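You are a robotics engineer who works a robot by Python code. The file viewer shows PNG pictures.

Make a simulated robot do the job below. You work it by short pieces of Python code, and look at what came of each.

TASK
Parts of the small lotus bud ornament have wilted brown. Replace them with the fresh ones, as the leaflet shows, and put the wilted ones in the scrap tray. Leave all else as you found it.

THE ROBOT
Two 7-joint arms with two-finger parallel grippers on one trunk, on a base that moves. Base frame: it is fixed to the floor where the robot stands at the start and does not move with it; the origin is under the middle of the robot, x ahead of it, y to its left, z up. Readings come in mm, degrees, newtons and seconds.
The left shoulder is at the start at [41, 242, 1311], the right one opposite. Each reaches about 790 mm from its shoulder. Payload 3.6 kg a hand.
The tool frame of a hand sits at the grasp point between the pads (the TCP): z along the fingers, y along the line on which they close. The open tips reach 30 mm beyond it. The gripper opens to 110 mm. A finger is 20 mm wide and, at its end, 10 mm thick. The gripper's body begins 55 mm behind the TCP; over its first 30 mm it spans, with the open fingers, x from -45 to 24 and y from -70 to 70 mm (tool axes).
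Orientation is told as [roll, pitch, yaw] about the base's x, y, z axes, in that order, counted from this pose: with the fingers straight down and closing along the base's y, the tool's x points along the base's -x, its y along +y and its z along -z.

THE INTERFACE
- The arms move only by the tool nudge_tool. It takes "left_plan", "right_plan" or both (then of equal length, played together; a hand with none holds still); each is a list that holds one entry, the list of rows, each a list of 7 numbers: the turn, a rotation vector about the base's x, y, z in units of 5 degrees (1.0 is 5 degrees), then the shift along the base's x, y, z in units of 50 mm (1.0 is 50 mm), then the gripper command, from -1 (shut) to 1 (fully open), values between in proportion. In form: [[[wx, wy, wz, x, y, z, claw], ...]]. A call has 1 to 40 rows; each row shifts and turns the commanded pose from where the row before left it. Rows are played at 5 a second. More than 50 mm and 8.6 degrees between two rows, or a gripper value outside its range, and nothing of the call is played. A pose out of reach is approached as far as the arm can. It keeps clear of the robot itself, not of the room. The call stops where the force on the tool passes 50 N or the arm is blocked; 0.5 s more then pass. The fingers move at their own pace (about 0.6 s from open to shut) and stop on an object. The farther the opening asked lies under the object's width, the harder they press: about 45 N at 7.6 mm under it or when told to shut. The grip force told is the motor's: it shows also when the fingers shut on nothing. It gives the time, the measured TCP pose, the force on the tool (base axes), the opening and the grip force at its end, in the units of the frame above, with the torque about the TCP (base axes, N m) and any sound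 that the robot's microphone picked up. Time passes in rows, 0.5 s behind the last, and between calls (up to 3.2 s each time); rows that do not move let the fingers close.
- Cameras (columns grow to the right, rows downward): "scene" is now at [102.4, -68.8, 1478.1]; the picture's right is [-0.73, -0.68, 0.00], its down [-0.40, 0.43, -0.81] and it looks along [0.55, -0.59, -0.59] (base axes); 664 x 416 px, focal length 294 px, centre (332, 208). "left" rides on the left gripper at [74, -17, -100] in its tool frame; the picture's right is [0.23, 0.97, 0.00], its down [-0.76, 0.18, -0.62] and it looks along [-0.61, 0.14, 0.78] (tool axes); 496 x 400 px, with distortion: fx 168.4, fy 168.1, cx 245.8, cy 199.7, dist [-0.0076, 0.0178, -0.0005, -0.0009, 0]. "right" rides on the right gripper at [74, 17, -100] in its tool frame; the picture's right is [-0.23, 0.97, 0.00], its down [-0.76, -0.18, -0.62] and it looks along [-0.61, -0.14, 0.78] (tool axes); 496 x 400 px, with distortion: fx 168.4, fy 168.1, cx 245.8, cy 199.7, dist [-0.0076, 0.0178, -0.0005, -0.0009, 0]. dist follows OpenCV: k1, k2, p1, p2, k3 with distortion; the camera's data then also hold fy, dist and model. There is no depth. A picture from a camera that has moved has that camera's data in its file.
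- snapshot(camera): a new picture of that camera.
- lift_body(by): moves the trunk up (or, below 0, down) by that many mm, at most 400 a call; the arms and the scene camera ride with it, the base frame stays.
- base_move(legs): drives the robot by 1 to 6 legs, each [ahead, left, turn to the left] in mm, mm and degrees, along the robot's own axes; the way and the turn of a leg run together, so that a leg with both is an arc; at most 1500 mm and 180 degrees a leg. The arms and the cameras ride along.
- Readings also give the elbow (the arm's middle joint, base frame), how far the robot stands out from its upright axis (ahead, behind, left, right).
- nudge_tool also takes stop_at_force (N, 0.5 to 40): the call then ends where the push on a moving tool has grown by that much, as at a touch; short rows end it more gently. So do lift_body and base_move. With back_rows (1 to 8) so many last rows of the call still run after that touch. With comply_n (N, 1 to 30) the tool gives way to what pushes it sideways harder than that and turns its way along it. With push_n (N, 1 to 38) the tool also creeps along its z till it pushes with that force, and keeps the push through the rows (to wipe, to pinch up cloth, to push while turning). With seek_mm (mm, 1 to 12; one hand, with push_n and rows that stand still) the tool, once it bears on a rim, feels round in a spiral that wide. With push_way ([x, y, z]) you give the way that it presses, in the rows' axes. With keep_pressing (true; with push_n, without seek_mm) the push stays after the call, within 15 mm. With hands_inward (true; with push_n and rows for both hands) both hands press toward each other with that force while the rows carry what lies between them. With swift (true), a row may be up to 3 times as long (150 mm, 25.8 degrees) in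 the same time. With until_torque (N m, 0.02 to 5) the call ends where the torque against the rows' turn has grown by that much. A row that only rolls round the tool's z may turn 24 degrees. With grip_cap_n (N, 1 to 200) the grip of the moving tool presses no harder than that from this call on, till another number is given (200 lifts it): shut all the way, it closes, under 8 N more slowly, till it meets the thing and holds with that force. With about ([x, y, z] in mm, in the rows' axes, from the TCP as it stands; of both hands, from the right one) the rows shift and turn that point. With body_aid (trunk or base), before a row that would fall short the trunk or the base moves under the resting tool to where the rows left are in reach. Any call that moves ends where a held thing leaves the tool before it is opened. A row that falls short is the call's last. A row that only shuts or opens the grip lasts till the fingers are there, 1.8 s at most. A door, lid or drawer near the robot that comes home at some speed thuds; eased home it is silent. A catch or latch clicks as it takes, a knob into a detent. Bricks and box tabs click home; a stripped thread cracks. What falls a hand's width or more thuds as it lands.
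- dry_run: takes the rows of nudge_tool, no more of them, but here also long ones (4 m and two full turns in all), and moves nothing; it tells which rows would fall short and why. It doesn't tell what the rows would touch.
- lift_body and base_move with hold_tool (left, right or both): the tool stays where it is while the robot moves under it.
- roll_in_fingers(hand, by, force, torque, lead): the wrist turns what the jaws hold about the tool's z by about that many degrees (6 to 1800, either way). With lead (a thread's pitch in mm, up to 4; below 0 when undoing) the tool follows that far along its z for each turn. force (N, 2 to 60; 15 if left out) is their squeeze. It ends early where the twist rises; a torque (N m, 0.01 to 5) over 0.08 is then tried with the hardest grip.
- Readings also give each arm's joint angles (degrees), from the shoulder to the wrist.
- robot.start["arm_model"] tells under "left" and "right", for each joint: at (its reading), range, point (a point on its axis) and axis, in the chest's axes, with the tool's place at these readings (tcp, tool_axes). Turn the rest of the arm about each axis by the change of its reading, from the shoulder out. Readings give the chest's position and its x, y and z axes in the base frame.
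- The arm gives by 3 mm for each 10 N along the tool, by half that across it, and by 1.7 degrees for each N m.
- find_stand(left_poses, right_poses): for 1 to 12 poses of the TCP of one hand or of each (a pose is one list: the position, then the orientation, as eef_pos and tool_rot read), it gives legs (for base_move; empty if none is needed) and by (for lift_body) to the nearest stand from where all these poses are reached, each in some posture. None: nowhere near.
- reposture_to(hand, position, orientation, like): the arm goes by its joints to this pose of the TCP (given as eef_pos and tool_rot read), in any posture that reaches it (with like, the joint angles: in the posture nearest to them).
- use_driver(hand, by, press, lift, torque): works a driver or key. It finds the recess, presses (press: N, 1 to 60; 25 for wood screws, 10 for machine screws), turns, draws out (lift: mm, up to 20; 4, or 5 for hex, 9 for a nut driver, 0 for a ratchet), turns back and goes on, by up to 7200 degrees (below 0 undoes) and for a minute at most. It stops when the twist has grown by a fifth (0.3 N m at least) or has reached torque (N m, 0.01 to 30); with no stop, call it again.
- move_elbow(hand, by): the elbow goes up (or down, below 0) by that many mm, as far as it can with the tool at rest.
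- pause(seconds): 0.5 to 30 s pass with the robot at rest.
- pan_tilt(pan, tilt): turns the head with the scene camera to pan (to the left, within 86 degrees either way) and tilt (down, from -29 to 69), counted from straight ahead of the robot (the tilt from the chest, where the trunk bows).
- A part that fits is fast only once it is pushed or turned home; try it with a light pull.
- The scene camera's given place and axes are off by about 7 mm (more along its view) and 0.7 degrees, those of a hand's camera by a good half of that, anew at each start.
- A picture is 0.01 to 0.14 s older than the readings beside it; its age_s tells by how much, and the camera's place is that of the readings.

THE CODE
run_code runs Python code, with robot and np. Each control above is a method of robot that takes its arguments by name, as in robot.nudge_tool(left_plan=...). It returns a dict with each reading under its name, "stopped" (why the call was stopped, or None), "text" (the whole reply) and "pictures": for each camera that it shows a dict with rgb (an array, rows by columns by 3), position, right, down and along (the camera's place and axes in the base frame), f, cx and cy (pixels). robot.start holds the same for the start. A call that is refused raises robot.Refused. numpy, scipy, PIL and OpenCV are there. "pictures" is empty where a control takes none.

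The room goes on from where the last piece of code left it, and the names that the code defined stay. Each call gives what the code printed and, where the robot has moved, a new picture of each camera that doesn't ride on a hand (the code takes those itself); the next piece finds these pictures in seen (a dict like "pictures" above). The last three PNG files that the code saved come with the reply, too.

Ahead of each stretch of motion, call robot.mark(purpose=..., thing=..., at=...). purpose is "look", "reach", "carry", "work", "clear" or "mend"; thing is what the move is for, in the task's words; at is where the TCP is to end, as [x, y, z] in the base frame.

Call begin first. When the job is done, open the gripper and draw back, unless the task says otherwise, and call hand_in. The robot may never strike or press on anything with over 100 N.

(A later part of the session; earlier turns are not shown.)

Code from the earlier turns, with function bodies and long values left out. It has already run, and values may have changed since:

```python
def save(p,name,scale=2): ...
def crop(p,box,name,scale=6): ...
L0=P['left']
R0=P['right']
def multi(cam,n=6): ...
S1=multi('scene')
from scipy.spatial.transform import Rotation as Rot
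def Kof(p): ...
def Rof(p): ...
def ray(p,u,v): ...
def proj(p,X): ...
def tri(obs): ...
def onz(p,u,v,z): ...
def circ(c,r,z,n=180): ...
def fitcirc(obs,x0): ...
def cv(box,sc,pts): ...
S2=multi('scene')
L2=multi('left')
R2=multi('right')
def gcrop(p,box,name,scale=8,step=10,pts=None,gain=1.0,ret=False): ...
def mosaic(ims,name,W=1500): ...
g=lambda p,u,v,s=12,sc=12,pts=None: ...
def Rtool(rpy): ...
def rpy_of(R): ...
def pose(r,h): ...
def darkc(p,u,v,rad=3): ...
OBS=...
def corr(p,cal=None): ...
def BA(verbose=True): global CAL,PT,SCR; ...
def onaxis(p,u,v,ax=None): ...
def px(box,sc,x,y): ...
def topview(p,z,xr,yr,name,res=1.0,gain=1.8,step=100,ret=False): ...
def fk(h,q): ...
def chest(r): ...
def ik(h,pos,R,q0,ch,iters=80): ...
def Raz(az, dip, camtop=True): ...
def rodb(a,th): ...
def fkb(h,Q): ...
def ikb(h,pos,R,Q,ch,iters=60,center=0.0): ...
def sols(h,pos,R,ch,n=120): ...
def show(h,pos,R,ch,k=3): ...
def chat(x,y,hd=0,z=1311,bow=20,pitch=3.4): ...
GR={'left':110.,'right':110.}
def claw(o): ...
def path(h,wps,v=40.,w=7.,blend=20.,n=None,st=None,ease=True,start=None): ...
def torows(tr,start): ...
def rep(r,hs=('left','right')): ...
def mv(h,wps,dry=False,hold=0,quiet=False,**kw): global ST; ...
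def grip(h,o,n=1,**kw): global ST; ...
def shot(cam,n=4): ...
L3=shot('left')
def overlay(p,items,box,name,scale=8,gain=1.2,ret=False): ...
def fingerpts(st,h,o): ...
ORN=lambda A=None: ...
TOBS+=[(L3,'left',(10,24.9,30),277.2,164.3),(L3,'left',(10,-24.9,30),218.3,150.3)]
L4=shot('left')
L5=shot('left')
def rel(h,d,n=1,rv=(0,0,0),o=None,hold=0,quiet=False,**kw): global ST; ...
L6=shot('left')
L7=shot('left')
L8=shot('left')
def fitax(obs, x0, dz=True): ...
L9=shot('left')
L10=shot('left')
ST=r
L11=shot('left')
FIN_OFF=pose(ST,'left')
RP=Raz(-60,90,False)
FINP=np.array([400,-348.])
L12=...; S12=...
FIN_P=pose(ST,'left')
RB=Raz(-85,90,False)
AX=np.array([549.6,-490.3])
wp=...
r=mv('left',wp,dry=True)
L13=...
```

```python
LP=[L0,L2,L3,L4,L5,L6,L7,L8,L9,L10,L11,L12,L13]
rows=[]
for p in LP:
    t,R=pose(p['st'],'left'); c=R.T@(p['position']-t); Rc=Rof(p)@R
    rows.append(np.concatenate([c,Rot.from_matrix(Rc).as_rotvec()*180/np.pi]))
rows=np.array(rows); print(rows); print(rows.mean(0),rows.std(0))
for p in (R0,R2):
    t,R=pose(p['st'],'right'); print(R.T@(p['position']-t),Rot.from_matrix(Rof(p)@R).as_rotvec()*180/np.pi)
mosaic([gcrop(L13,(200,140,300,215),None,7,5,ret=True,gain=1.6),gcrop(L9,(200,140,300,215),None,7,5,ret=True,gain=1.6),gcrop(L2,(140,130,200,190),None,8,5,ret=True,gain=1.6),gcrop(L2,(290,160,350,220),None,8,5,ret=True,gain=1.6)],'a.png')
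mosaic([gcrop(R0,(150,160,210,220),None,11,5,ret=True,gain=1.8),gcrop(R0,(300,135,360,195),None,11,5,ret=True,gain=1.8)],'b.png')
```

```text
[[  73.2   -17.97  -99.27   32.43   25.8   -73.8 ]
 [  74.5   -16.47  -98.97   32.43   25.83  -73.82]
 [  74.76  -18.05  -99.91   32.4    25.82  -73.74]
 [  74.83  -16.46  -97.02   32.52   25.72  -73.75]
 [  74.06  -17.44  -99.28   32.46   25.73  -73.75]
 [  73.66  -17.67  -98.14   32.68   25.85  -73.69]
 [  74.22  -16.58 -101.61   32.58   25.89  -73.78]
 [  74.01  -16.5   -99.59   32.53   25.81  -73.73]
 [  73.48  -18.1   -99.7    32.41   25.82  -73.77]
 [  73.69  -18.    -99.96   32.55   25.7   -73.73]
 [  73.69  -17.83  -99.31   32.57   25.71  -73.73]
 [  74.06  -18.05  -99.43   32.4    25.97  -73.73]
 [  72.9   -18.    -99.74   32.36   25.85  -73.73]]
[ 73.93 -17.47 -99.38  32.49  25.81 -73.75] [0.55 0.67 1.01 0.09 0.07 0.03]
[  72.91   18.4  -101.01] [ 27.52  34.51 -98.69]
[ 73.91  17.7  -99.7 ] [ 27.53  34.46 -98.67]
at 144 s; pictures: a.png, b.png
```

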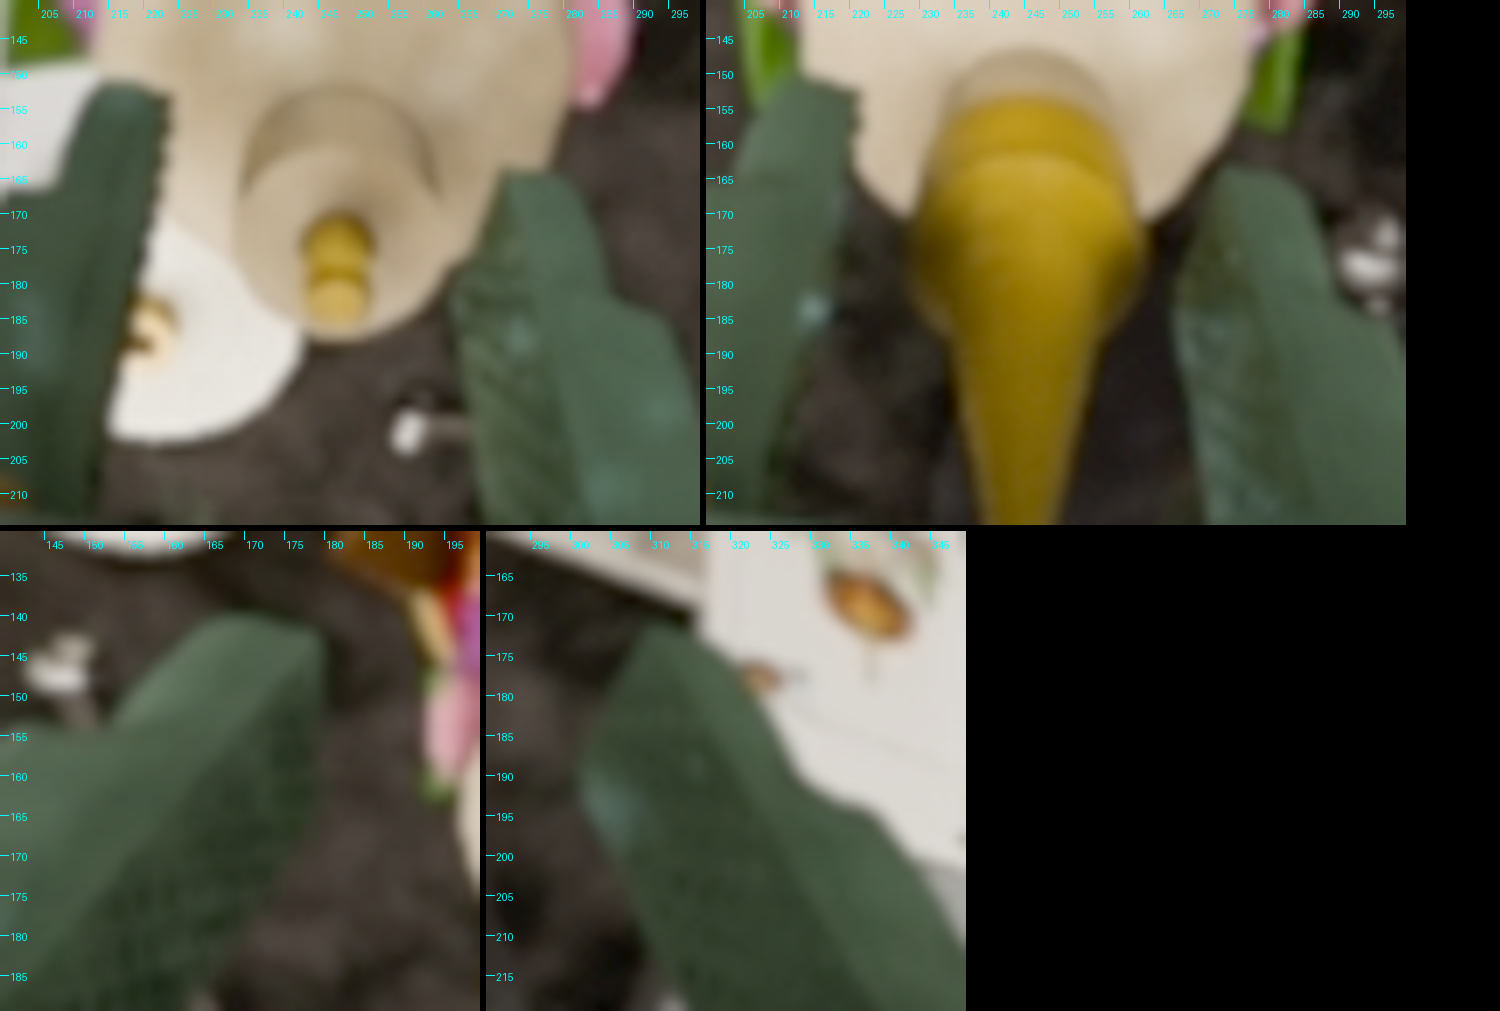

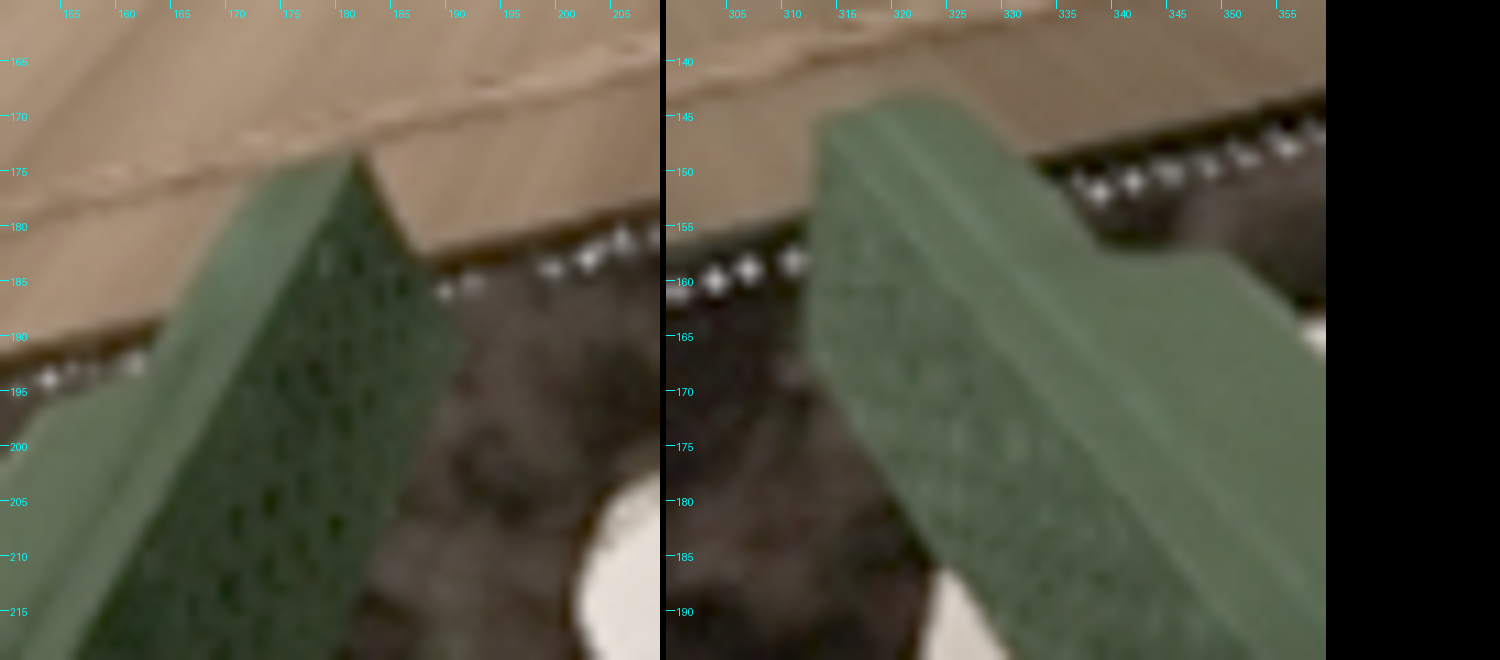

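```python
CT={'left':(rows.mean(0)[:3],Rot.from_rotvec(np.radians(rows.mean(0)[3:])).as_matrix()),
    'right':(rows.mean(0)[:3]*[1,-1,1],Rot.from_rotvec(np.radians([27.52,34.48,-98.68])).as_matrix())}
def tpose(p):
    c,Rc=CT[p['cam']]; R=Rc.T@Rof(p); R=R  # Rof(p)=Rc@R.T
    R=(Rc.T@Rof(p)).T; return np.array(p['position'])-R@c,R
def tst(p):
    t,R=tpose(p); h=p['cam']; return {h+'_eef_pos':t,h+'_tool_rot':rpy_of(R)}
for p in LP+[R0,R2]:
    p['st0']=p.get('st0',p['st']); p['st']={**p['st0'],**tst(p)}
for s_,l_ in ((S1,L0),(S2,L2)): s_['st']={**s_['st'],**tst(l_)}
TOBS=[o for o in TOBS if isinstance(o[2],int)]
TOBS+=[(L13,'left',(10,-19.25,30),224.3,153),(L13,'left',(10,19.25,30),270.3,163.5),(L13,'left',(-10,19.25,30),263,181),
 (L9,'left',(10,-21.2,30),222,152.5),(L9,'left',(10,21.2,30),273,163.5),(L9,'left',(-10,21.2,30),266,182.5),
 (L2,'left',(10,-55,30),180,142),(L2,'left',(-10,-55,30),179,163),(L2,'left',(10,55,30),309.5,170.7),(L2,'left',(-10,55,30),300.7,190),
 (R0,'right',(10,-55,30),182.3,173),(R0,'right',(-10,-55,30),191.7,190),(R0,'right',(10,55,30),313,145),(R0,'right',(-10,55,30),312,167)]
OBS['whub'].append((L11,181.3,164))
OBS['lfBR'].append((L12,373,61.5)); OBS['lfback'].append((L12,413,216.5))
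OBS['rod']=[(L13,247.5,183),(S12,306,176.3)]
BA()
def fingerpts2(p,o): return fingerpts(tst(p),p['cam'],o)
x=fitax([(L13,12,1183,[(233,176),(247,188.3),(262,176),(247,160.8)]),(L13,12,1165.6,[(247.5,151.7),(234.5,163)]),(S12,12,1183,[(298.5,183),(314.3,182),(306.5,187.3)])],AX)
t,R=tpose(L13); print(t,R.T@(np.array([*x[:2],1175])-t))
```

```text
{'scene': array([-6.69,  6.51, -4.75, -0.02,  0.04, -0.63]), 'left': array([0.82, 5.21, 2.91, 0.31, 0.14, 0.13]), 'right': array([-1.1 ,  2.91,  2.52,  0.57,  0.03,  0.1 ])} [ 23.54  45.58  25.05 -63.77]
tip [ 546.2 -486.7 1253.1] [ 0.1  0.2 -0.1  0.  -0.6  0.   0.2 -0.3  0.2  0.1]
whub [ 540.6 -715.9  899.4] [ 0.7  0.1 -0.1  0.1 -0.5  0.3 -0.1 -0.1  0.2  0.1  0.5 -0.1 -0.  -0. ]
lfTR [ 563.1 -259.4 1114.3] [-0.3 -0.2  0.5  0.   0.3  0.   0.   0.2]
lfBR [ 412.8 -239.1  855.8] [ 0.6 -0.3  0.  -0.8 -0.   0.2  0.   0.2 -0.4  0.8 -0.   0.4 -0.2 -0.4]
lfTL [ 615.7  158.5 1118.1] [-0.3 -1.  -0.1 -0.5 -0.1 -0.3]
lfBL [464.8 177.  855.7] [-0.1  0.7 -0.3 -0.1  0.1  0.3  0.1  0.8]
lfback [ 606.  -263.9  851.6] [ 0.4 -0.3  1.4  0.   0.6 -0.5 -0.4 -0.3 -0.   0.1]
h11 [1042.6   72.4  873.5] [ 0.5 -0.   0.1  0.1 -0.3  0.1]
h13 [1042.5  -11.4  875.6] [ 0.2  0.2  0.  -0.  -0.2 -0. ]
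h14 [1047.4  -53.4  873.2] [ 0.2  0.4  0.  -0.  -0.2 -0.1]
h21 [1113.8   74.3  872.8] [ 0.2  0.1  0.1  0.3 -0.2 -0.2]
h24 [1117.   -51.1  873.5] [ 0.   0.4  0.   0.1 -0.2 -0.3]
fA [1019.5  301.5  933.7] [ 0.  -0.3  0.   0.2]
fB [1017.3  180.4  936.7] [-0.   0.2 -0.  -0.2]
fC [1096.5  186.   936.6] [-0.   0.2 -0.  -0.2]
rkFLb [1011.   335.4  844.7] [-0.  0. -0. -0.]
rkFLt [1011.   336.4  868.7] [ 0.  -0.2  0.   0.2]
rkFRb [1014.2  -78.7  851.9] [-0.2  0.2 -0.   0.1  0.  -0.4]
trBL [950.8 196.1 886.5] [ 0.  -0.5  0.1  0.4]
trBR [974.4 -33.2 889.2] [ 0.6  0.6  0.1  0.2 -0.8 -0.3]
w95 [ 544.4 -377.   990. ] [-0.1 -0.1 -0.5 -0.5  0.3  0.1]
w275 [ 550.1 -597.   988.6] [ 0.2 -0.  -0.4  0.8  0.6 -0.2  0.7 -0.7]
g50 [ 623.2 -407.9  989.1] [-0.1  0.1 -0.5 -0.1 -0.4 -0.3 -0.1 -0.4 -0.2 -0.6]
pk181 [ 505.8 -489.3 1116.8] [-0.  -0.1 -0.3 -0.1 -0.7  0.1]
pk91 [ 546.6 -445.1 1117.8] [ 0.2 -0.   0.3  0.1  0.4  0.3  0.  -0.2]
g230 [ 472.5 -568.2  984.9] [ 0.2 -0.   0.7 -0.5 -0.2  0.1]
rod [ 549.5 -489.9 1194.5] [-0. -0.  0. -0.]
[ 0.6  0.3 -0.2 -0.2 -0.   0.3 -0.2 -0.2  0.2  0.6 -0.3 -0.1 -0.2  0.   0.5  0.2 -0.2  0.4 -0.5  0.   0.   0.  -0.  -0.2 -0.4  0.8 -0.6 -0.4 -0.2  0.  -0.5
  0.   1.  -0.3  0.2 -0.9  0.6  1.1  0.9 -0.4 -0.3 -0.4 -0.3  0.  -0.   0.7  1.3  2.2 -0.   0.6 -0.9 -0.6  0.5 -0.3  0.7  0.7 -0.8  0.2 -0.2  0.4]
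[ 549.6 -489.8   -0.2] [-0.2  1.  -0.4  0.4  0.3 -0.4  0.4  0.3  0.4 -0.1]
[ 548.25 -490.92 1200.48] [ 0.93  1.5  25.47]
at 144 s; pictures: none, as the robot has not moved
```

```python
rel('left',[1.3,1.1,-1.5],o=32,quiet=True)
grip('left',0,grip_cap_n=30)
L14=shot('left'); BUD_G=tpose(L14); print(BUD_G[0])
robot.mark(purpose='carry',thing='white lotus bud',at=[405,-585,965])
r=rel('left',[0,0,20],n=2,stop_at_force=8)
```

```text
left pos [549.9, -488.0, 1198.1] rot [-0.1, 0.1, -85.1] F [0.4, 0.0, 3.4] T [0.0, -0.04, 0.01] open 24.6 gf 26.7 q [102, -8, -87, 56, -125, 119, 119] el [400, -244, 1354]
  >> left joints allow a turn about the tool's z of: [290.0, -70.0]
[ 550.58 -489.21 1199.05]
left pos [550.6, -488.8, 1217.9] rot [-0.2, 0.2, -85.1] F [-0.4, -0.2, -1.2] T [0.01, 0.0, -0.04] open 24.6 gf 26.3 q [104, -8, -87, 54, -124, 121, 117] el [394, -247, 1369]
  >> left joints allow a turn about the tool's z of: [290.0, -60.0]
at 148 s; pictures: scene
```

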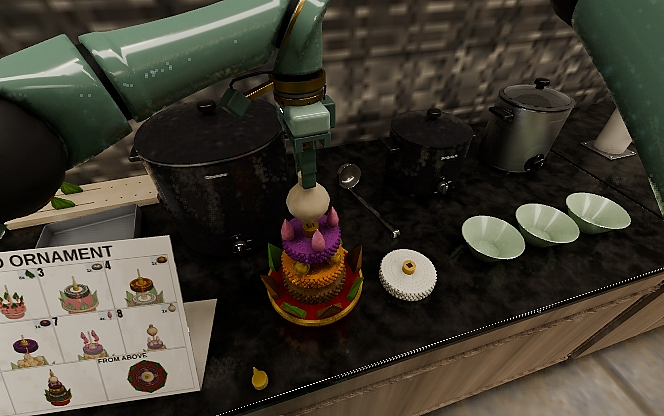

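```python
t,R=pose(ST,'left'); BUDP=np.array([412,-592.])
tr1,s0=path('left',[(t+[0,0,108],None,None)],v=22,ease=False)
tr2,_=path('left',[(t+[0,0,122],None,None),([450,-560,1335],None,None),([*BUDP,1250],None,None),([*BUDP,985],None,None)],start=tr1[-1][:2],blend=12)
rows_=torows(tr1+tr2,s0); print(robot.dry_run(left_plan=[rows_])['text'])
r=robot.nudge_tool(left_plan=[rows_]); ST=r; rep(r,('left',))
S15=shot('scene');R15=shot('right');L15=shot('left')
gcrop(S15,(230,150,430,416),'a.png',4,gain=1.3); save(R15,'b.png',2.5)
```

```text
every row is in reach
left pos [414.0, -592.4, 982.6] rot [-0.2, 0.2, -85.1] F [0.2, 0.3, -2.4] T [0.0, -0.02, 0.0] open 24.6 gf 26.5 q [74, -20, -95, 64, -138, 101, 149] el [364, -312, 1216]
  >> left joints allow a turn about the tool's z of: [330.0, -30.0]
at 153 s; pictures: scene, a.png, b.png
```

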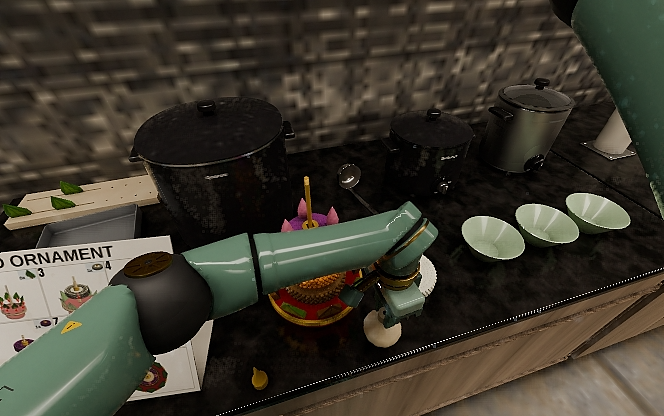

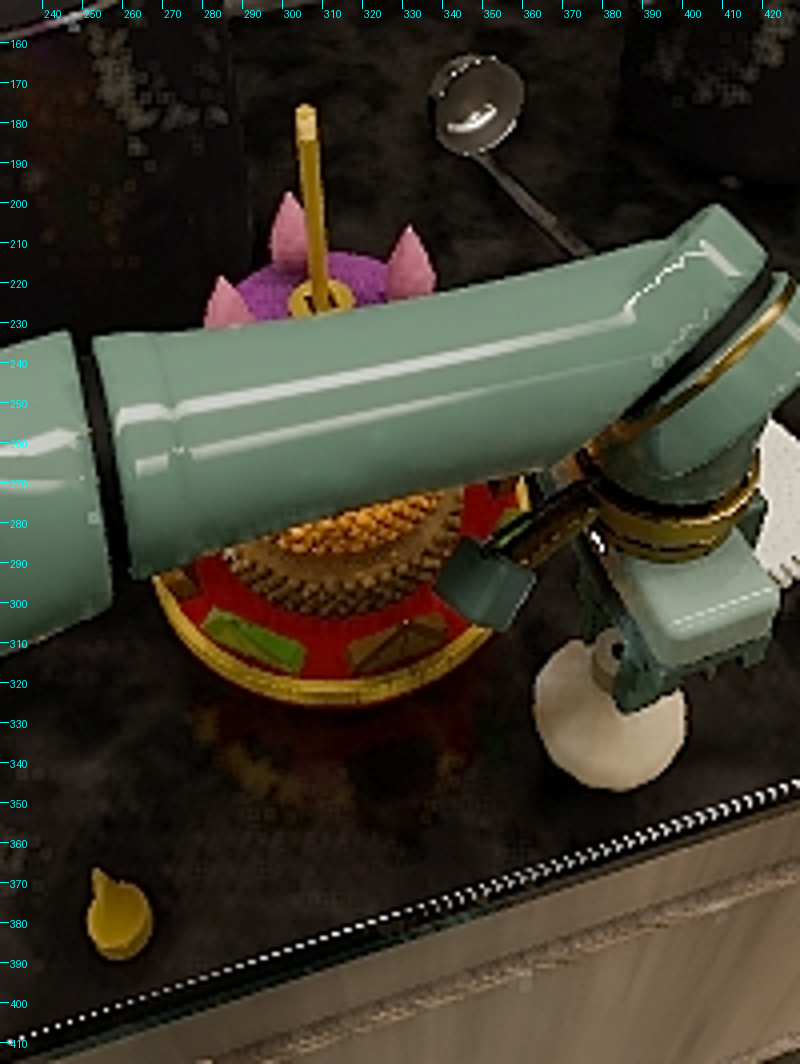

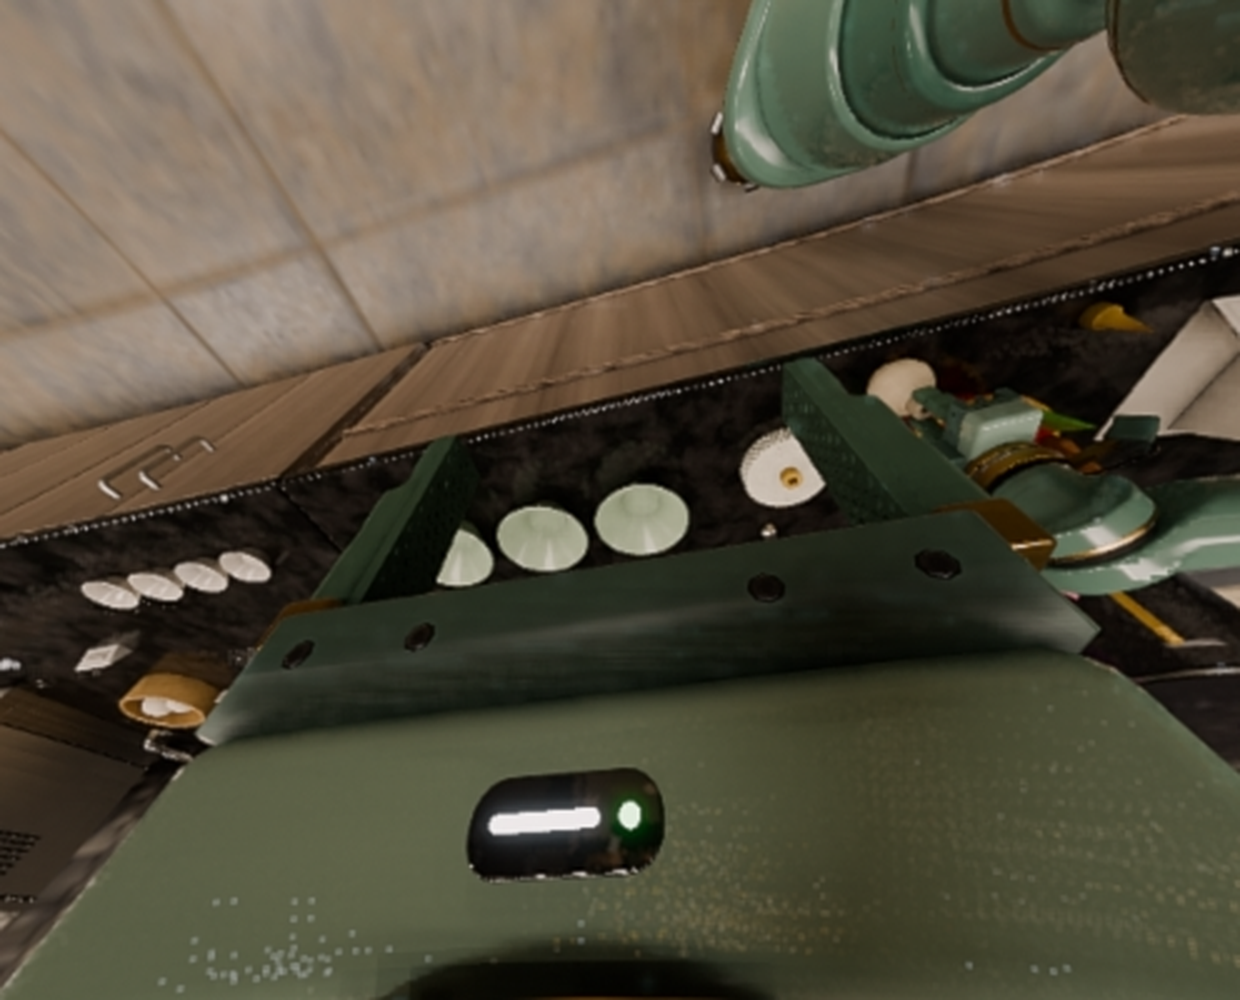

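```python
r=rel('left',[2,0,-26],n=10,stop_at_force=3,hold=2)
L16=shot('left'); BUD_P=tpose(L16); print(BUD_P[0])
gcrop(S15,(285,168,330,235),'b.png',15,5,gain=1.2)
if r['stopped']:
    robot.mark(purpose='clear',thing='white lotus bud',at=(BUD_P[0]+[0,0,60]).tolist())
    grip('left',33,n=3)
    L17=shot('left')
    mosaic([gcrop(L16,(190,80,310,215),None,6,ret=True,gain=1.3),gcrop(L17,(190,80,310,215),None,6,ret=True,gain=1.3)],'a.png')
```

```text
STOPPED: stopped in row 10 (left hand): the force on the tool changed by as much as was asked; the commanded pose now lies on the row's line, as far along as the tool got
left pos [413.7, -593.2, 962.8] rot [-0.2, 0.2, -85.1] F [0.5, 0.2, -1.7] T [0.01, -0.04, 0.01] open 24.6 gf 27.1 q [72, -21, -96, 61, -139, 98, 149] el [359, -314, 1203]
  >> left joints allow a turn about the tool's z of: [330.0, -30.0]
  >> stopped in row 10 (left hand): the force on the tool changed by as much as was asked; the commanded pose now lies on the row's line, as far along as the tool got
[ 414.34 -593.51  961.52]
left pos [414.0, -593.4, 962.4] rot [-0.2, 0.2, -85.1] F [-0.4, -0.6, 0.4] T [-0.01, 0.0, 0.0] open 32.5 gf 0.1 q [72, -21, -96, 60, -139, 98, 148] el [355, -312, 1201]
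  >> left joints allow a turn about the tool's z of: [330.0, -30.0]
at 156 s; pictures: scene, b.png, a.png
```

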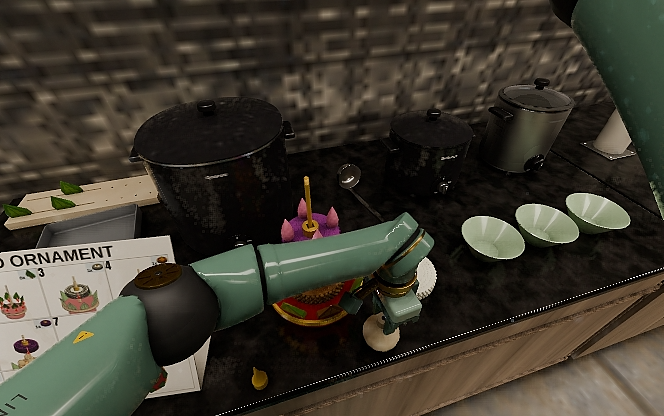

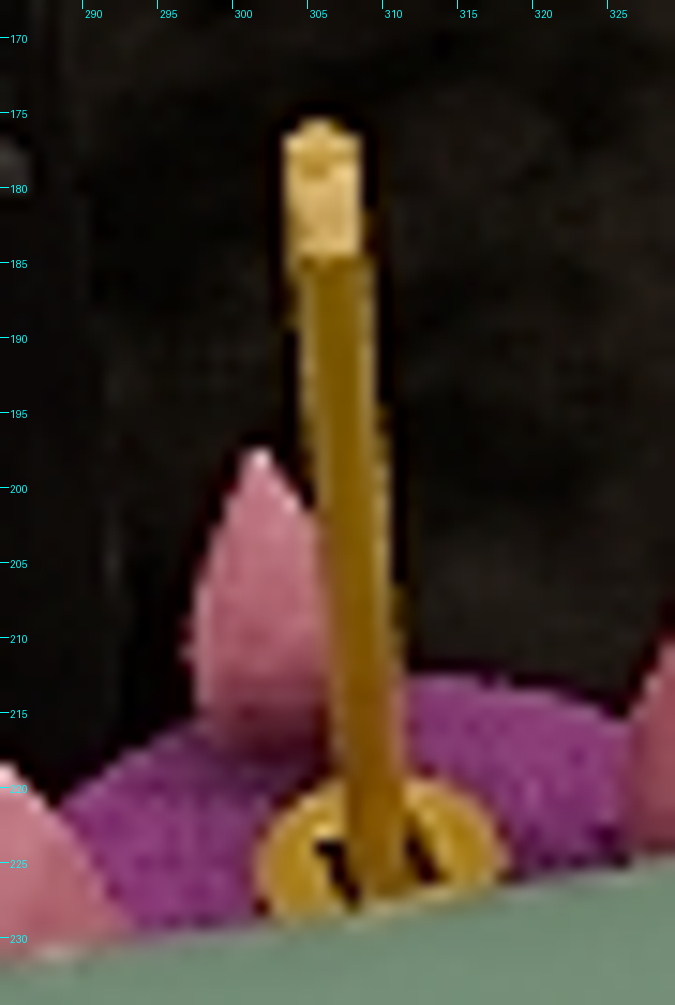

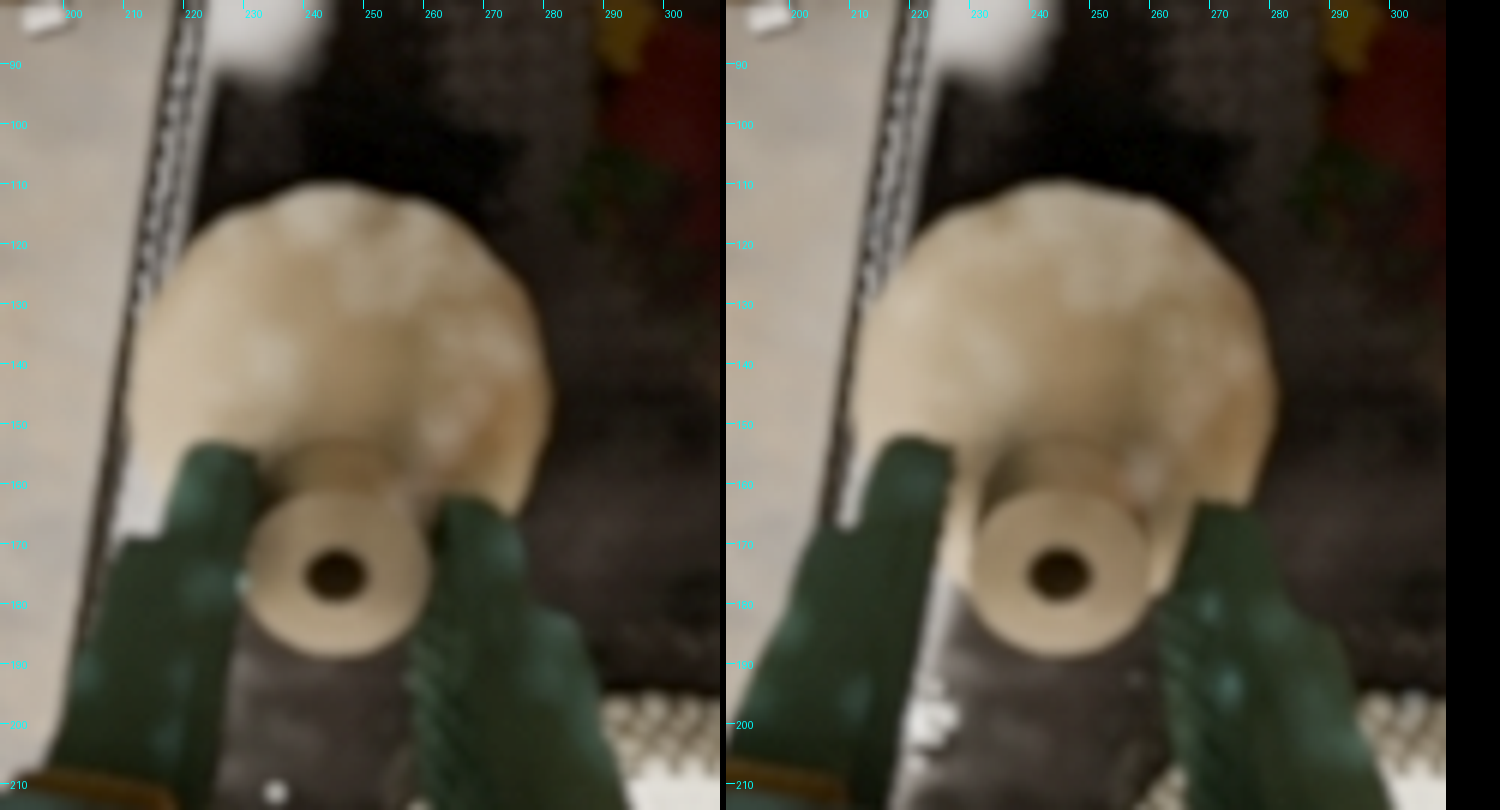

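```python
CH=chest(ST); AX=np.array([549.6,-490.])
def hubp(c,z,R,d=18): return np.array([c[0],c[1],z])-d*R[:,2]
for az,dip,c,z in ((-25,38,AX,970),(-25,38,AX,1250),(-10,38,AX,970),(-10,38,AX,1250),(-40,38,AX,970),(-40,38,AX,1250)):
    R=Raz(az,dip); print(az,end=' '); show('left',hubp(c,z,R),R,CH,4)
print('rack')
for ch in (chat(100,330,-90,1100,60,15),chat(100,200,-65,1050,120,20)):
    print(ch[0]+ch[1]@[19,242,0])
    R=Raz(-45,38); show('left',hubp([880,45],892,R),R,ch,4)
    for c,dip in (((1030,180),30),((1105,185),22),((1030,300),30)):
        R=Raz(0,dip); show('left',hubp(c,895,R),R,ch,4)
print('right')
for az,dip,c,z in ((7,35,AX,1078),(7,35,AX,1255),(7,35,AX,970),(7,35,(540,-716),892),(-10,35,(447,-850),892),(-15,35,(442,-1045),892)):
    R=Raz(az,dip); show('right',hubp(c,z,R),R,CH,3)
```

```text
-25 left [ 537. -484.  981.] m35 [57, 12, -88, 96, 27, -76, -87] el[348, -138, 1126] | m13 [26, 0, -51, 96, 151, 75, 10] el[232, -196, 1028]
-25 left [ 537. -484. 1261.] m35 [96, 12, -79, 109, 77, -99, -79] el[407, -136, 1327] | m24 [123, 11, -107, 109, -140, 69, 71] el[371, -144, 1458] | m15 [59, -8, -43, 109, 144, 133, -17] el[361, -240, 1156]
-10 left [ 536. -488.  981.] m28 [55, 5, -88, 92, 29, -94, -70] el[344, -176, 1117] | m22 [34, -1, -63, 92, 138, 90, 30] el[266, -204, 1048]
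-10 left [ 536. -488. 1261.] m29 [105, 6, -89, 104, 84, -107, -56] el[403, -173, 1375] | m25 [127, 2, -109, 104, -139, 81, 79] el[362, -190, 1475] | m17 [71, -6, -56, 104, 140, 143, 1] el[387, -229, 1206]
-40 left [ 539. -481.  981.] m41 [61, 18, -90, 97, 30, -57, -105] el[353, -108, 1144]
-40 left [ 539. -481. 1261.] m35 [88, 17, -71, 109, 76, -88, -103] el[402, -110, 1288] | m29 [116, 19, -102, 109, -135, 58, 54] el[380, -102, 1421] | m10 [52, -13, -31, 109, 150, 130, -37] el[338, -262, 1130]
rack
[ 342.    251.65 1095.08]
left [870.  55. 903.] m46 [96, 30, 101, 98, 1, -99, 120] el[525, 1, 1049] | m44 [98, 31, 102, 98, 120, 98, -122] el[526, 0, 1059] | m26 [65, 121, -90, 98, 35, -15, -90] el[624, 355, 1183] | m25 [89, 122, -99, 98, -134, 26, 47] el[622, 388, 1130]
left [1014.  180.  904.] m51 [-14, 52, 68, 71, 29, -66, -121] el[605, 324, 942] | m40 [98, 48, 107, 71, -26, -38, 124] el[592, 65, 1065] | m36 [51, 111, -90, 71, 45, -35, -55] el[644, 301, 1163] | m32 [-6, 115, -70, 71, 25, -21, -7] el[636, 204, 1193]
left [1088.  185.  902.] m48 [-8, 67, 53, 38, 19, -35, -121] el[638, 275, 995] | m48 [54, 94, -98, 38, 42, -20, -60] el[655, 251, 1089] | m48 [1, 95, -59, 38, 42, -17, -47] el[655, 236, 1096] | m29 [81, 63, 118, 38, -33, -19, 130] el[632, 148, 1034]
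left [1014.  300.  904.] m40 [116, 64, 107, 72, -21, -45, 101] el[635, 140, 1108] | m36 [-28, 44, 84, 72, 39, -58, -136] el[580, 388, 944] | m34 [-7, 113, -92, 72, -23, -29, 55] el[641, 218, 1182] | m31 [37, 116, -106, 72, -2, -21, 2] el[636, 300, 1194]
[ 377.59  177.34 1043.5 ]
left [870.  55. 903.] m33 [105, 10, 92, 111, 103, 123, -139] el[579, -62, 1018] | m33 [112, 10, 96, 111, 0, -116, 117] el[581, -61, 1053] | m32 [99, 115, -88, 111, -122, 38, 21] el[601, 396, 1064] | m31 [85, 116, -80, 111, 75, -31, -136] el[602, 389, 1094]
left [1014.  180.  904.] m55 [-7, 62, 52, 87, 44, -72, -117] el[619, 336, 921] | m47 [113, 24, 100, 87, -20, -55, 119] el[633, -5, 1051] | m40 [91, 107, -86, 87, 49, -52, -87] el[632, 359, 1066] | m34 [38, 113, -57, 87, 44, -39, -65] el[640, 317, 1144]
left [1088.  185.  902.] m60 [-5, 75, 34, 64, 35, -45, -112] el[652, 311, 972] | m51 [90, 96, -88, 64, 36, -36, -87] el[661, 310, 1045] | m49 [101, 34, 98, 64, -13, -43, 122] el[660, 46, 1003] | m46 [24, 101, -39, 64, 33, -31, -68] el[667, 290, 1086]
left [1014.  300.  904.] m50 [107, 40, 97, 82, -11, -70, 122] el[673, 73, 1027] | m35 [-21, 55, 72, 82, 53, -62, -137] el[583, 379, 920] | m34 [108, 40, 98, 82, 130, 69, -98] el[673, 73, 1033] | m29 [81, 118, -89, 82, 48, -29, -94] el[596, 394, 1101]
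right
right [ 535. -492. 1088.] m21 [28, 13, -42, 123, 139, 107, 4] el[243, -709, 1037] | m21 [41, 24, -57, 123, 35, -108, -89] el[290, -762, 1085]
right [ 535. -492. 1265.] m18 [75, 24, -58, 126, 82, -135, -64] el[382, -763, 1232] | m16 [64, 16, -46, 126, 141, 148, -8] el[374, -725, 1179] | m16 [131, 27, -116, 126, -148, 81, 80] el[335, -778, 1475]
right [ 535. -492.  980.] m33 [30, 24, -59, 111, 14, -85, -95] el[241, -761, 1051] | m22 [21, 18, -48, 111, 142, 82, 25] el[207, -733, 1026]
right [ 525. -718.  902.] m39 [10, 51, -41, 105, 5, -40, -108] el[143, -890, 1104] | m18 [57, 60, -104, 105, 146, 49, 95] el[238, -915, 1197] | m14 [0, -9, 23, 105, 42, -61, 156] el[106, -621, 999]
right [ 432. -847.  902.] m32 [-22, 63, -18, 112, -11, -42, -80] el[58, -932, 1161] | m32 [22, 77, -76, 112, -17, -54, -47] el[135, -957, 1222] | m31 [34, 78, -89, 112, 133, 55, 107] el[146, -957, 1229]
right [  428. -1041.   902.] m61 [3, 83, -55, 83, -57, -25, -13] el[114, -965, 1248] | m41 [-23, 46, 20, 83, -123, 22, -18] el[29, -889, 1109] | m39 [-27, 73, -10, 83, 124, 12, 133] el[72, -955, 1210]
at 156 s; pictures: none, as the robot has not moved
```

```python
def handpts(t,R,h,o=60):
    s=-1 if h=='left' else 1
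    X=[[x,y*(o/2+10),30] for x in(-10,10) for y in(-1,1)]+[[x,y,z] for x in(-45,24) for y in(-70,0,70) for z in(-55,-100)]+[[95,17*s,-100],[74,17*s,-85],[95,17*s,-125]]
    return t+np.array(X)@R.T
def swing(h,q0,q1,ch,n=12):
    Q=np.linspace(q0,q1,n); t,R,pts,_=fkb(h,Q); c,C=ch
    for i in range(n):
        T=c+C@t[i]; H=handpts(T,C@R[i],h)
        print('  tcp',T.round(),'dir',(C@R[i])[:,2].round(2),'el',(c+C@pts[i,3]).round(),'minz',H[:,2].min().round(),'maxx',H[:,0].max().round(),'dAX',np.linalg.norm(H[:,:2]-AX,axis=1).min().round())
qL=np.array(ST['left_joint angles'])
Q,e,_=ikb('left',[340,-380,1130],Raz(-85,90,False),[qL],CH); print(Q.round(),e)
WL=([350,-270,1200],Raz(-30,38))
Q1,e,_=ikb('left',*WL,[[80,15,-85,110,60,-80,-90]],CH,center=.3); print(Q1.round(),e)
swing('left',Q[0],Q1[0],CH)
WR=([415,-560,1190],Raz(7,35))
Q2,e,_=ikb('right',*WR,[[60,24,-58,126,60,-120,-80]],CH,center=.3); print(Q2.round(),e)
swing('right',np.array(ST['right_joint angles']),Q2[0],CH)
```

```text
[[  89.   19.  -84.  127. -130.  118.  163.]] [0.]
[[ 80.  85. -74. 144.  69. -80. -88.]] [266.87]
  tcp [ 340. -380. 1130.] dir [-0.  0. -1.] el [ 399.  -98. 1290.] minz 1100.0 maxx 414.0 dAX 154.0
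  tcp [ 313. -387. 1137.] dir [-0.21 -0.18 -0.96] el [ 390.  -67. 1287.] minz 1101.0 maxx 406.0 dAX 176.0
  tcp [ 289. -400. 1161.] dir [-0.39 -0.4  -0.83] el [ 376.  -37. 1285.] minz 1130.0 maxx 391.0 dAX 184.0
  tcp [ 278. -414. 1201.] dir [-0.48 -0.62 -0.62] el [ 360.   -8. 1283.] minz 1161.0 maxx 394.0 dAX 191.0
  tcp [ 288. -423. 1250.] dir [-0.44 -0.82 -0.36] el [ 341.   18. 1282.] minz 1205.0 maxx 409.0 dAX 198.0
  tcp [ 322. -421. 1296.] dir [-0.27 -0.96 -0.11] el [ 320.   43. 1282.] minz 1229.0 maxx 435.0 dAX 192.0
  tcp [ 374. -402. 1329.] dir [ 0.02 -1.    0.06] el [ 296.   65. 1284.] minz 1249.0 maxx 464.0 dAX 170.0
  tcp [ 433. -363. 1339.] dir [ 0.35 -0.93  0.12] el [ 269.   85. 1286.] minz 1255.0 maxx 488.0 dAX 136.0
  tcp [ 482. -306. 1324.] dir [ 0.65 -0.76  0.04] el [ 241.  102. 1289.] minz 1240.0 maxx 519.0 dAX 162.0
  tcp [ 509. -237. 1290.] dir [ 0.84 -0.52 -0.15] el [ 212.  116. 1293.] minz 1215.0 maxx 547.0 dAX 210.0
  tcp [ 506. -165. 1245.] dir [ 0.89 -0.26 -0.39] el [ 182.  126. 1299.] minz 1197.0 maxx 539.0 dAX 279.0
  tcp [ 474.  -98. 1203.] dir [ 0.79 -0.01 -0.62] el [ 150.  133. 1305.] minz 1175.0 maxx 504.0 dAX 339.0
[[  89.   47.  -89.  144.   78. -128.  -38.]] [102.25]
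  tcp [ 180. -906. 1313.] dir [ 0. -0. -1.] el [ 369. -691. 1461.] minz 1283.0 maxx 225.0 dAX 474.0
  tcp [  86. -921. 1363.] dir [-0.33 -0.24 -0.91] el [ 372. -710. 1452.] minz 1323.0 maxx 168.0 dAX 519.0
  tcp [   6. -901. 1443.] dir [-0.67 -0.37 -0.64] el [ 374. -727. 1441.] minz 1403.0 maxx 118.0 dAX 555.0
  tcp [ -42. -839. 1539.] dir [-0.92 -0.3  -0.24] el [ 375. -742. 1429.] minz 1486.0 maxx 80.0 dAX 566.0
  tcp [ -38. -739. 1629.] dir [-0.98 -0.06  0.19] el [ 375. -758. 1415.] minz 1542.0 maxx 97.0 dAX 491.0
  tcp [  22. -620. 1684.] dir [-0.8   0.3   0.52] el [ 375. -772. 1400.] minz 1568.0 maxx 180.0 dAX 389.0
  tcp [ 129. -509. 1685.] dir [-0.42  0.66  0.63] el [ 373. -787. 1383.] minz 1558.0 maxx 268.0 dAX 292.0
  tcp [ 256. -434. 1624.] dir [0.05 0.87 0.49] el [ 370. -802. 1366.] minz 1504.0 maxx 344.0 dAX 210.0
  tcp [ 371. -412. 1516.] dir [0.48 0.86 0.18] el [ 365. -817. 1347.] minz 1418.0 maxx 409.0 dAX 155.0
  tcp [ 450. -444. 1389.] dir [ 0.75  0.64 -0.18] el [ 357. -833. 1328.] minz 1317.0 maxx 488.0 dAX 73.0
  tcp [ 483. -513. 1272.] dir [ 0.84  0.27 -0.46] el [ 345. -850. 1309.] minz 1229.0 maxx 514.0 dAX 39.0
  tcp [ 479. -597. 1185.] dir [ 0.81 -0.1  -0.58] el [ 331. -867. 1291.] minz 1159.0 maxx 513.0 dAX 79.0
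at 156 s; pictures: none, as the robot has not moved
```

```python
t,R=pose(ST,'left')
wp=[(t+[0,0,60],None,44),([375,-480,1120],None,None),([335,-290,1130],Raz(-120,90,False),50)]
r=mv('left',wp,dry=True)
if 'every row' in r['text']: mv('left',wp,blend=15)
RA=Raz(7,35)
for mid in (90,-90):
    print(mid); mv('right',[([330,-850,1230],Raz(mid,90,True),None),([430,-700,1170],Raz(7+mid/3,55,True),None),([515,-494,1165],RA,40)],dry=True)
S18=shot('scene');L18=shot('left')
gcrop(S18,(255,165,375,335),'a.png',6,gain=1.3); save(L18,'b.png',2.5)
```

```text
12 rows: every row is in reach
left pos [333.6, -288.7, 1131.4] rot [-0.1, 0.2, -119.7] F [-0.5, -0.1, 0.6] T [0.01, 0.01, -0.02] open 49.6 gf 0.2 q [94, 39, -88, 140, -124, 111, 124] el [354, -1, 1312]
  >> left joints allow a turn about the tool's z of: [310.0, -80.0]
   err [-1.4  1.3  1.4] [ 0.2 -0.   0.3]
90
29 rows: right hand would fall short: row 17, 18, 19, 20, 21, 22, 23, 24, 25, 26, 27, 28, 29 (row 17: joint 2, 6 at its end (1 is at the shoulder); short by 9.0 mm and 3.0 degrees; another posture of the arm reaches the last pose; with body_aid the robot looks for a place from which the rows are in reach)
-90
31 rows: right hand would fall short: row 20, 21, 22, 23, 24, 25, 26, 27, 28, 29, 30, 31 (row 20: joint 2, 3 at its end (1 is at the shoulder); short by 15.0 mm and 6.0 degrees; another posture of the arm reaches the last pose; with body_aid the robot looks for a place from which the rows are in reach)
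at 159 s; pictures: scene, a.png, b.png
```

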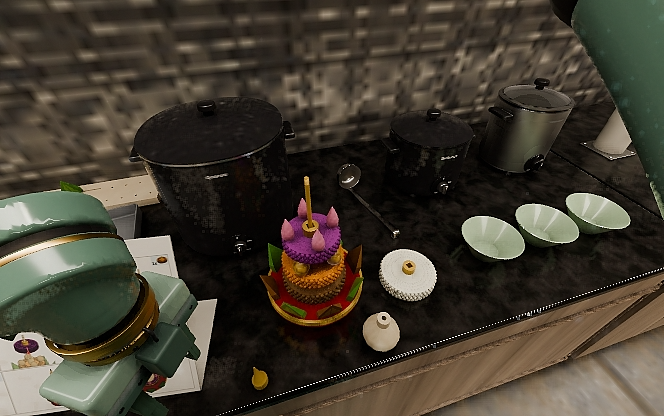

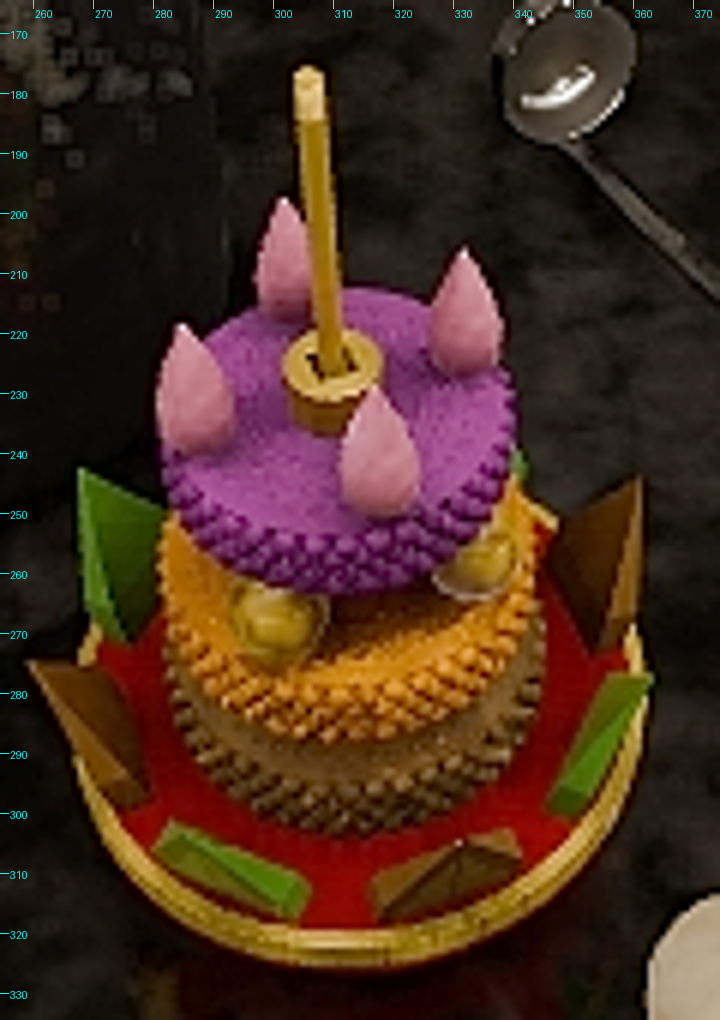

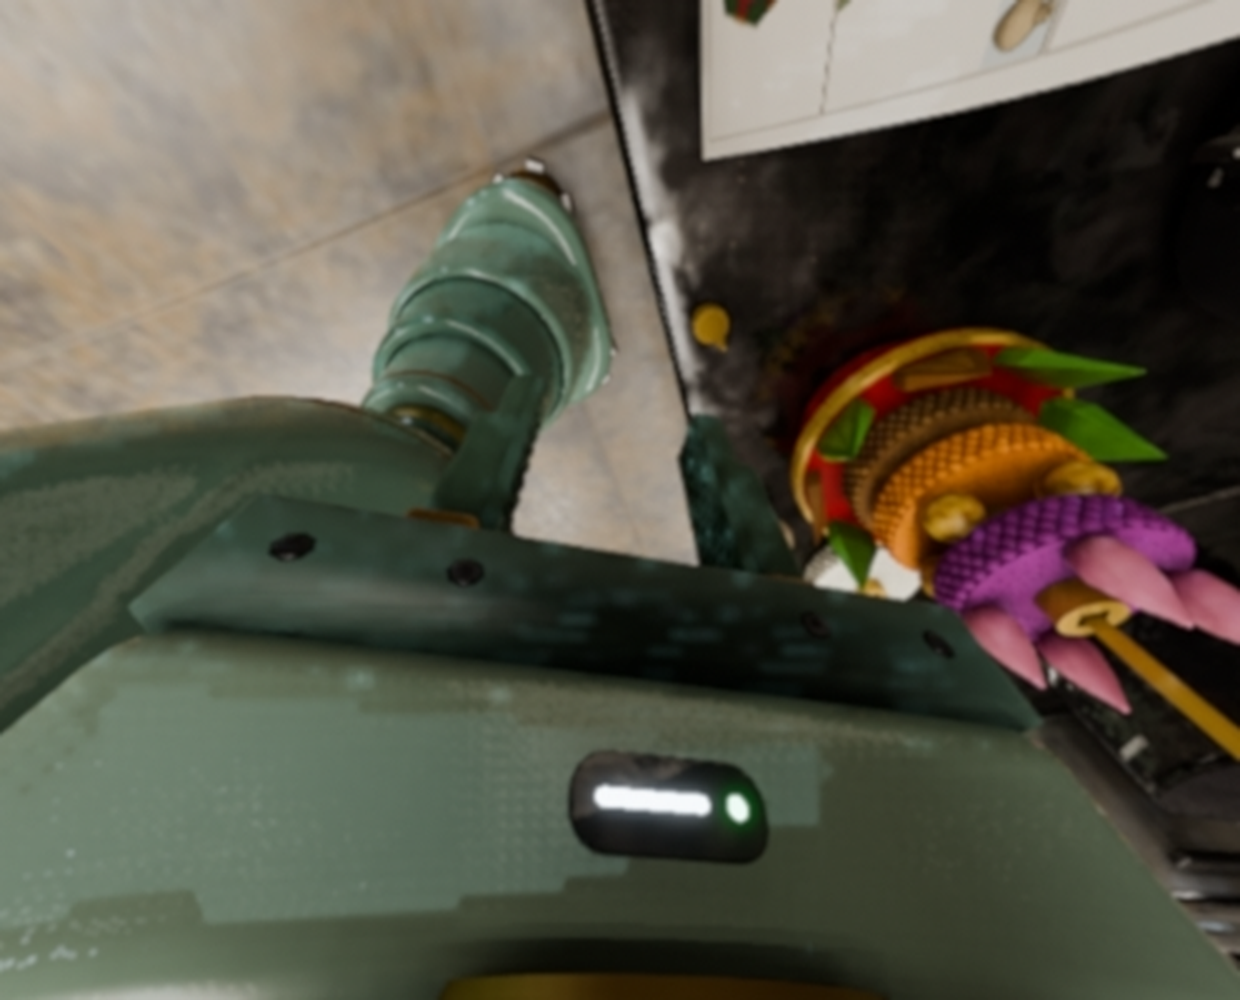

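```python
b=(255,165)
tips=[onz(corr(S18),*px(b,6,x,y),1117.3) for x,y in [(375,386),(181,323),(284,198),(464,247)]]
tips=np.array(tips); cen=tips.mean(0); print(tips,cen,np.degrees(np.arctan2(*(tips-cen)[:,1::-1].T)),np.linalg.norm(tips-cen,axis=1))
print('hub top',onaxis(S18,*px(b,6,333,364)),onaxis(S18,*px(b,6,283,368)),onaxis(S18,*px(b,6,384,360)),'hub base',onaxis(S18,*px(b,6,288,412)))
WR=([440,-860,1140],Raz(5,38))
Q2,e,_=ikb('right',*WR,[[40,60,-70,120,20,-70,-80]],CH,center=.1); print(Q2.round(),e)
swing('right',np.array(ST['right_joint angles']),Q2[0],CH,8)
robot.mark(purpose='reach',thing='purple tier',at=[535,-492,1088])
try:
    r=robot.reposture_to(hand='right',position=WR[0],orientation=rpy_of(WR[1]).tolist(),like=Q2[0].tolist()); ST=r; rep(r,('right',)); print(r['time'])
except robot.Refused as ex: print('refused',ex)
```

```text
[[ 507.37 -494.48 1117.3 ]
 [ 546.72 -446.78 1117.3 ]
 [ 593.43 -485.66 1117.3 ]
 [ 556.25 -533.14 1117.3 ]] [ 550.94 -490.02 1117.3 ] [-174.15   95.58    5.85  -82.98] [43.81 43.44 42.71 43.45]
hub top (0.1, 1086.0) (15.3, 1086.8) (15.4, 1086.4) hub base (15.2, 1067.4)
[[  40.  113.  -61.  133.   38.  -23. -106.]] [0.]
  tcp [ 180. -906. 1313.] dir [ 0. -0. -1.] el [ 369. -691. 1461.] minz 1283.0 maxx 225.0 dAX 474.0
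  tcp [  43. -910. 1367.] dir [-0.51 -0.12 -0.85] el [ 374. -770. 1406.] minz 1333.0 maxx 138.0 dAX 541.0
  tcp [ -26. -843. 1484.] dir [-0.92  0.01 -0.4 ] el [ 349. -840. 1352.] minz 1461.0 maxx 84.0 dAX 546.0
  tcp [  29. -736. 1604.] dir [-0.92  0.34  0.2 ] el [ 300. -897. 1311.] minz 1530.0 maxx 163.0 dAX 457.0
  tcp [ 200. -646. 1640.] dir [-0.42  0.68  0.6 ] el [ 235. -939. 1292.] minz 1541.0 maxx 309.0 dAX 309.0
  tcp [ 398. -630. 1539.] dir [0.31 0.8  0.51] el [ 164. -965. 1300.] minz 1426.0 maxx 451.0 dAX 158.0
  tcp [ 502. -711. 1336.] dir [ 0.82  0.57 -0.02] el [  99. -971. 1337.] minz 1266.0 maxx 549.0 dAX 177.0
  tcp [ 440. -860. 1140.] dir [ 0.78  0.07 -0.62] el [  51. -956. 1396.] minz 1114.0 maxx 473.0 dAX 335.0
right pos [440.3, -859.3, 1138.9] rot [0.0, 52.0, -174.9] F [-0.9, 0.6, 0.0] T [0.0, 0.01, 0.0] open 110.1 gf 0.1 q [41, 112, -62, 133, 38, -23, -107] el [49, -958, 1395]
166.7
at 167 s; pictures: scene
```

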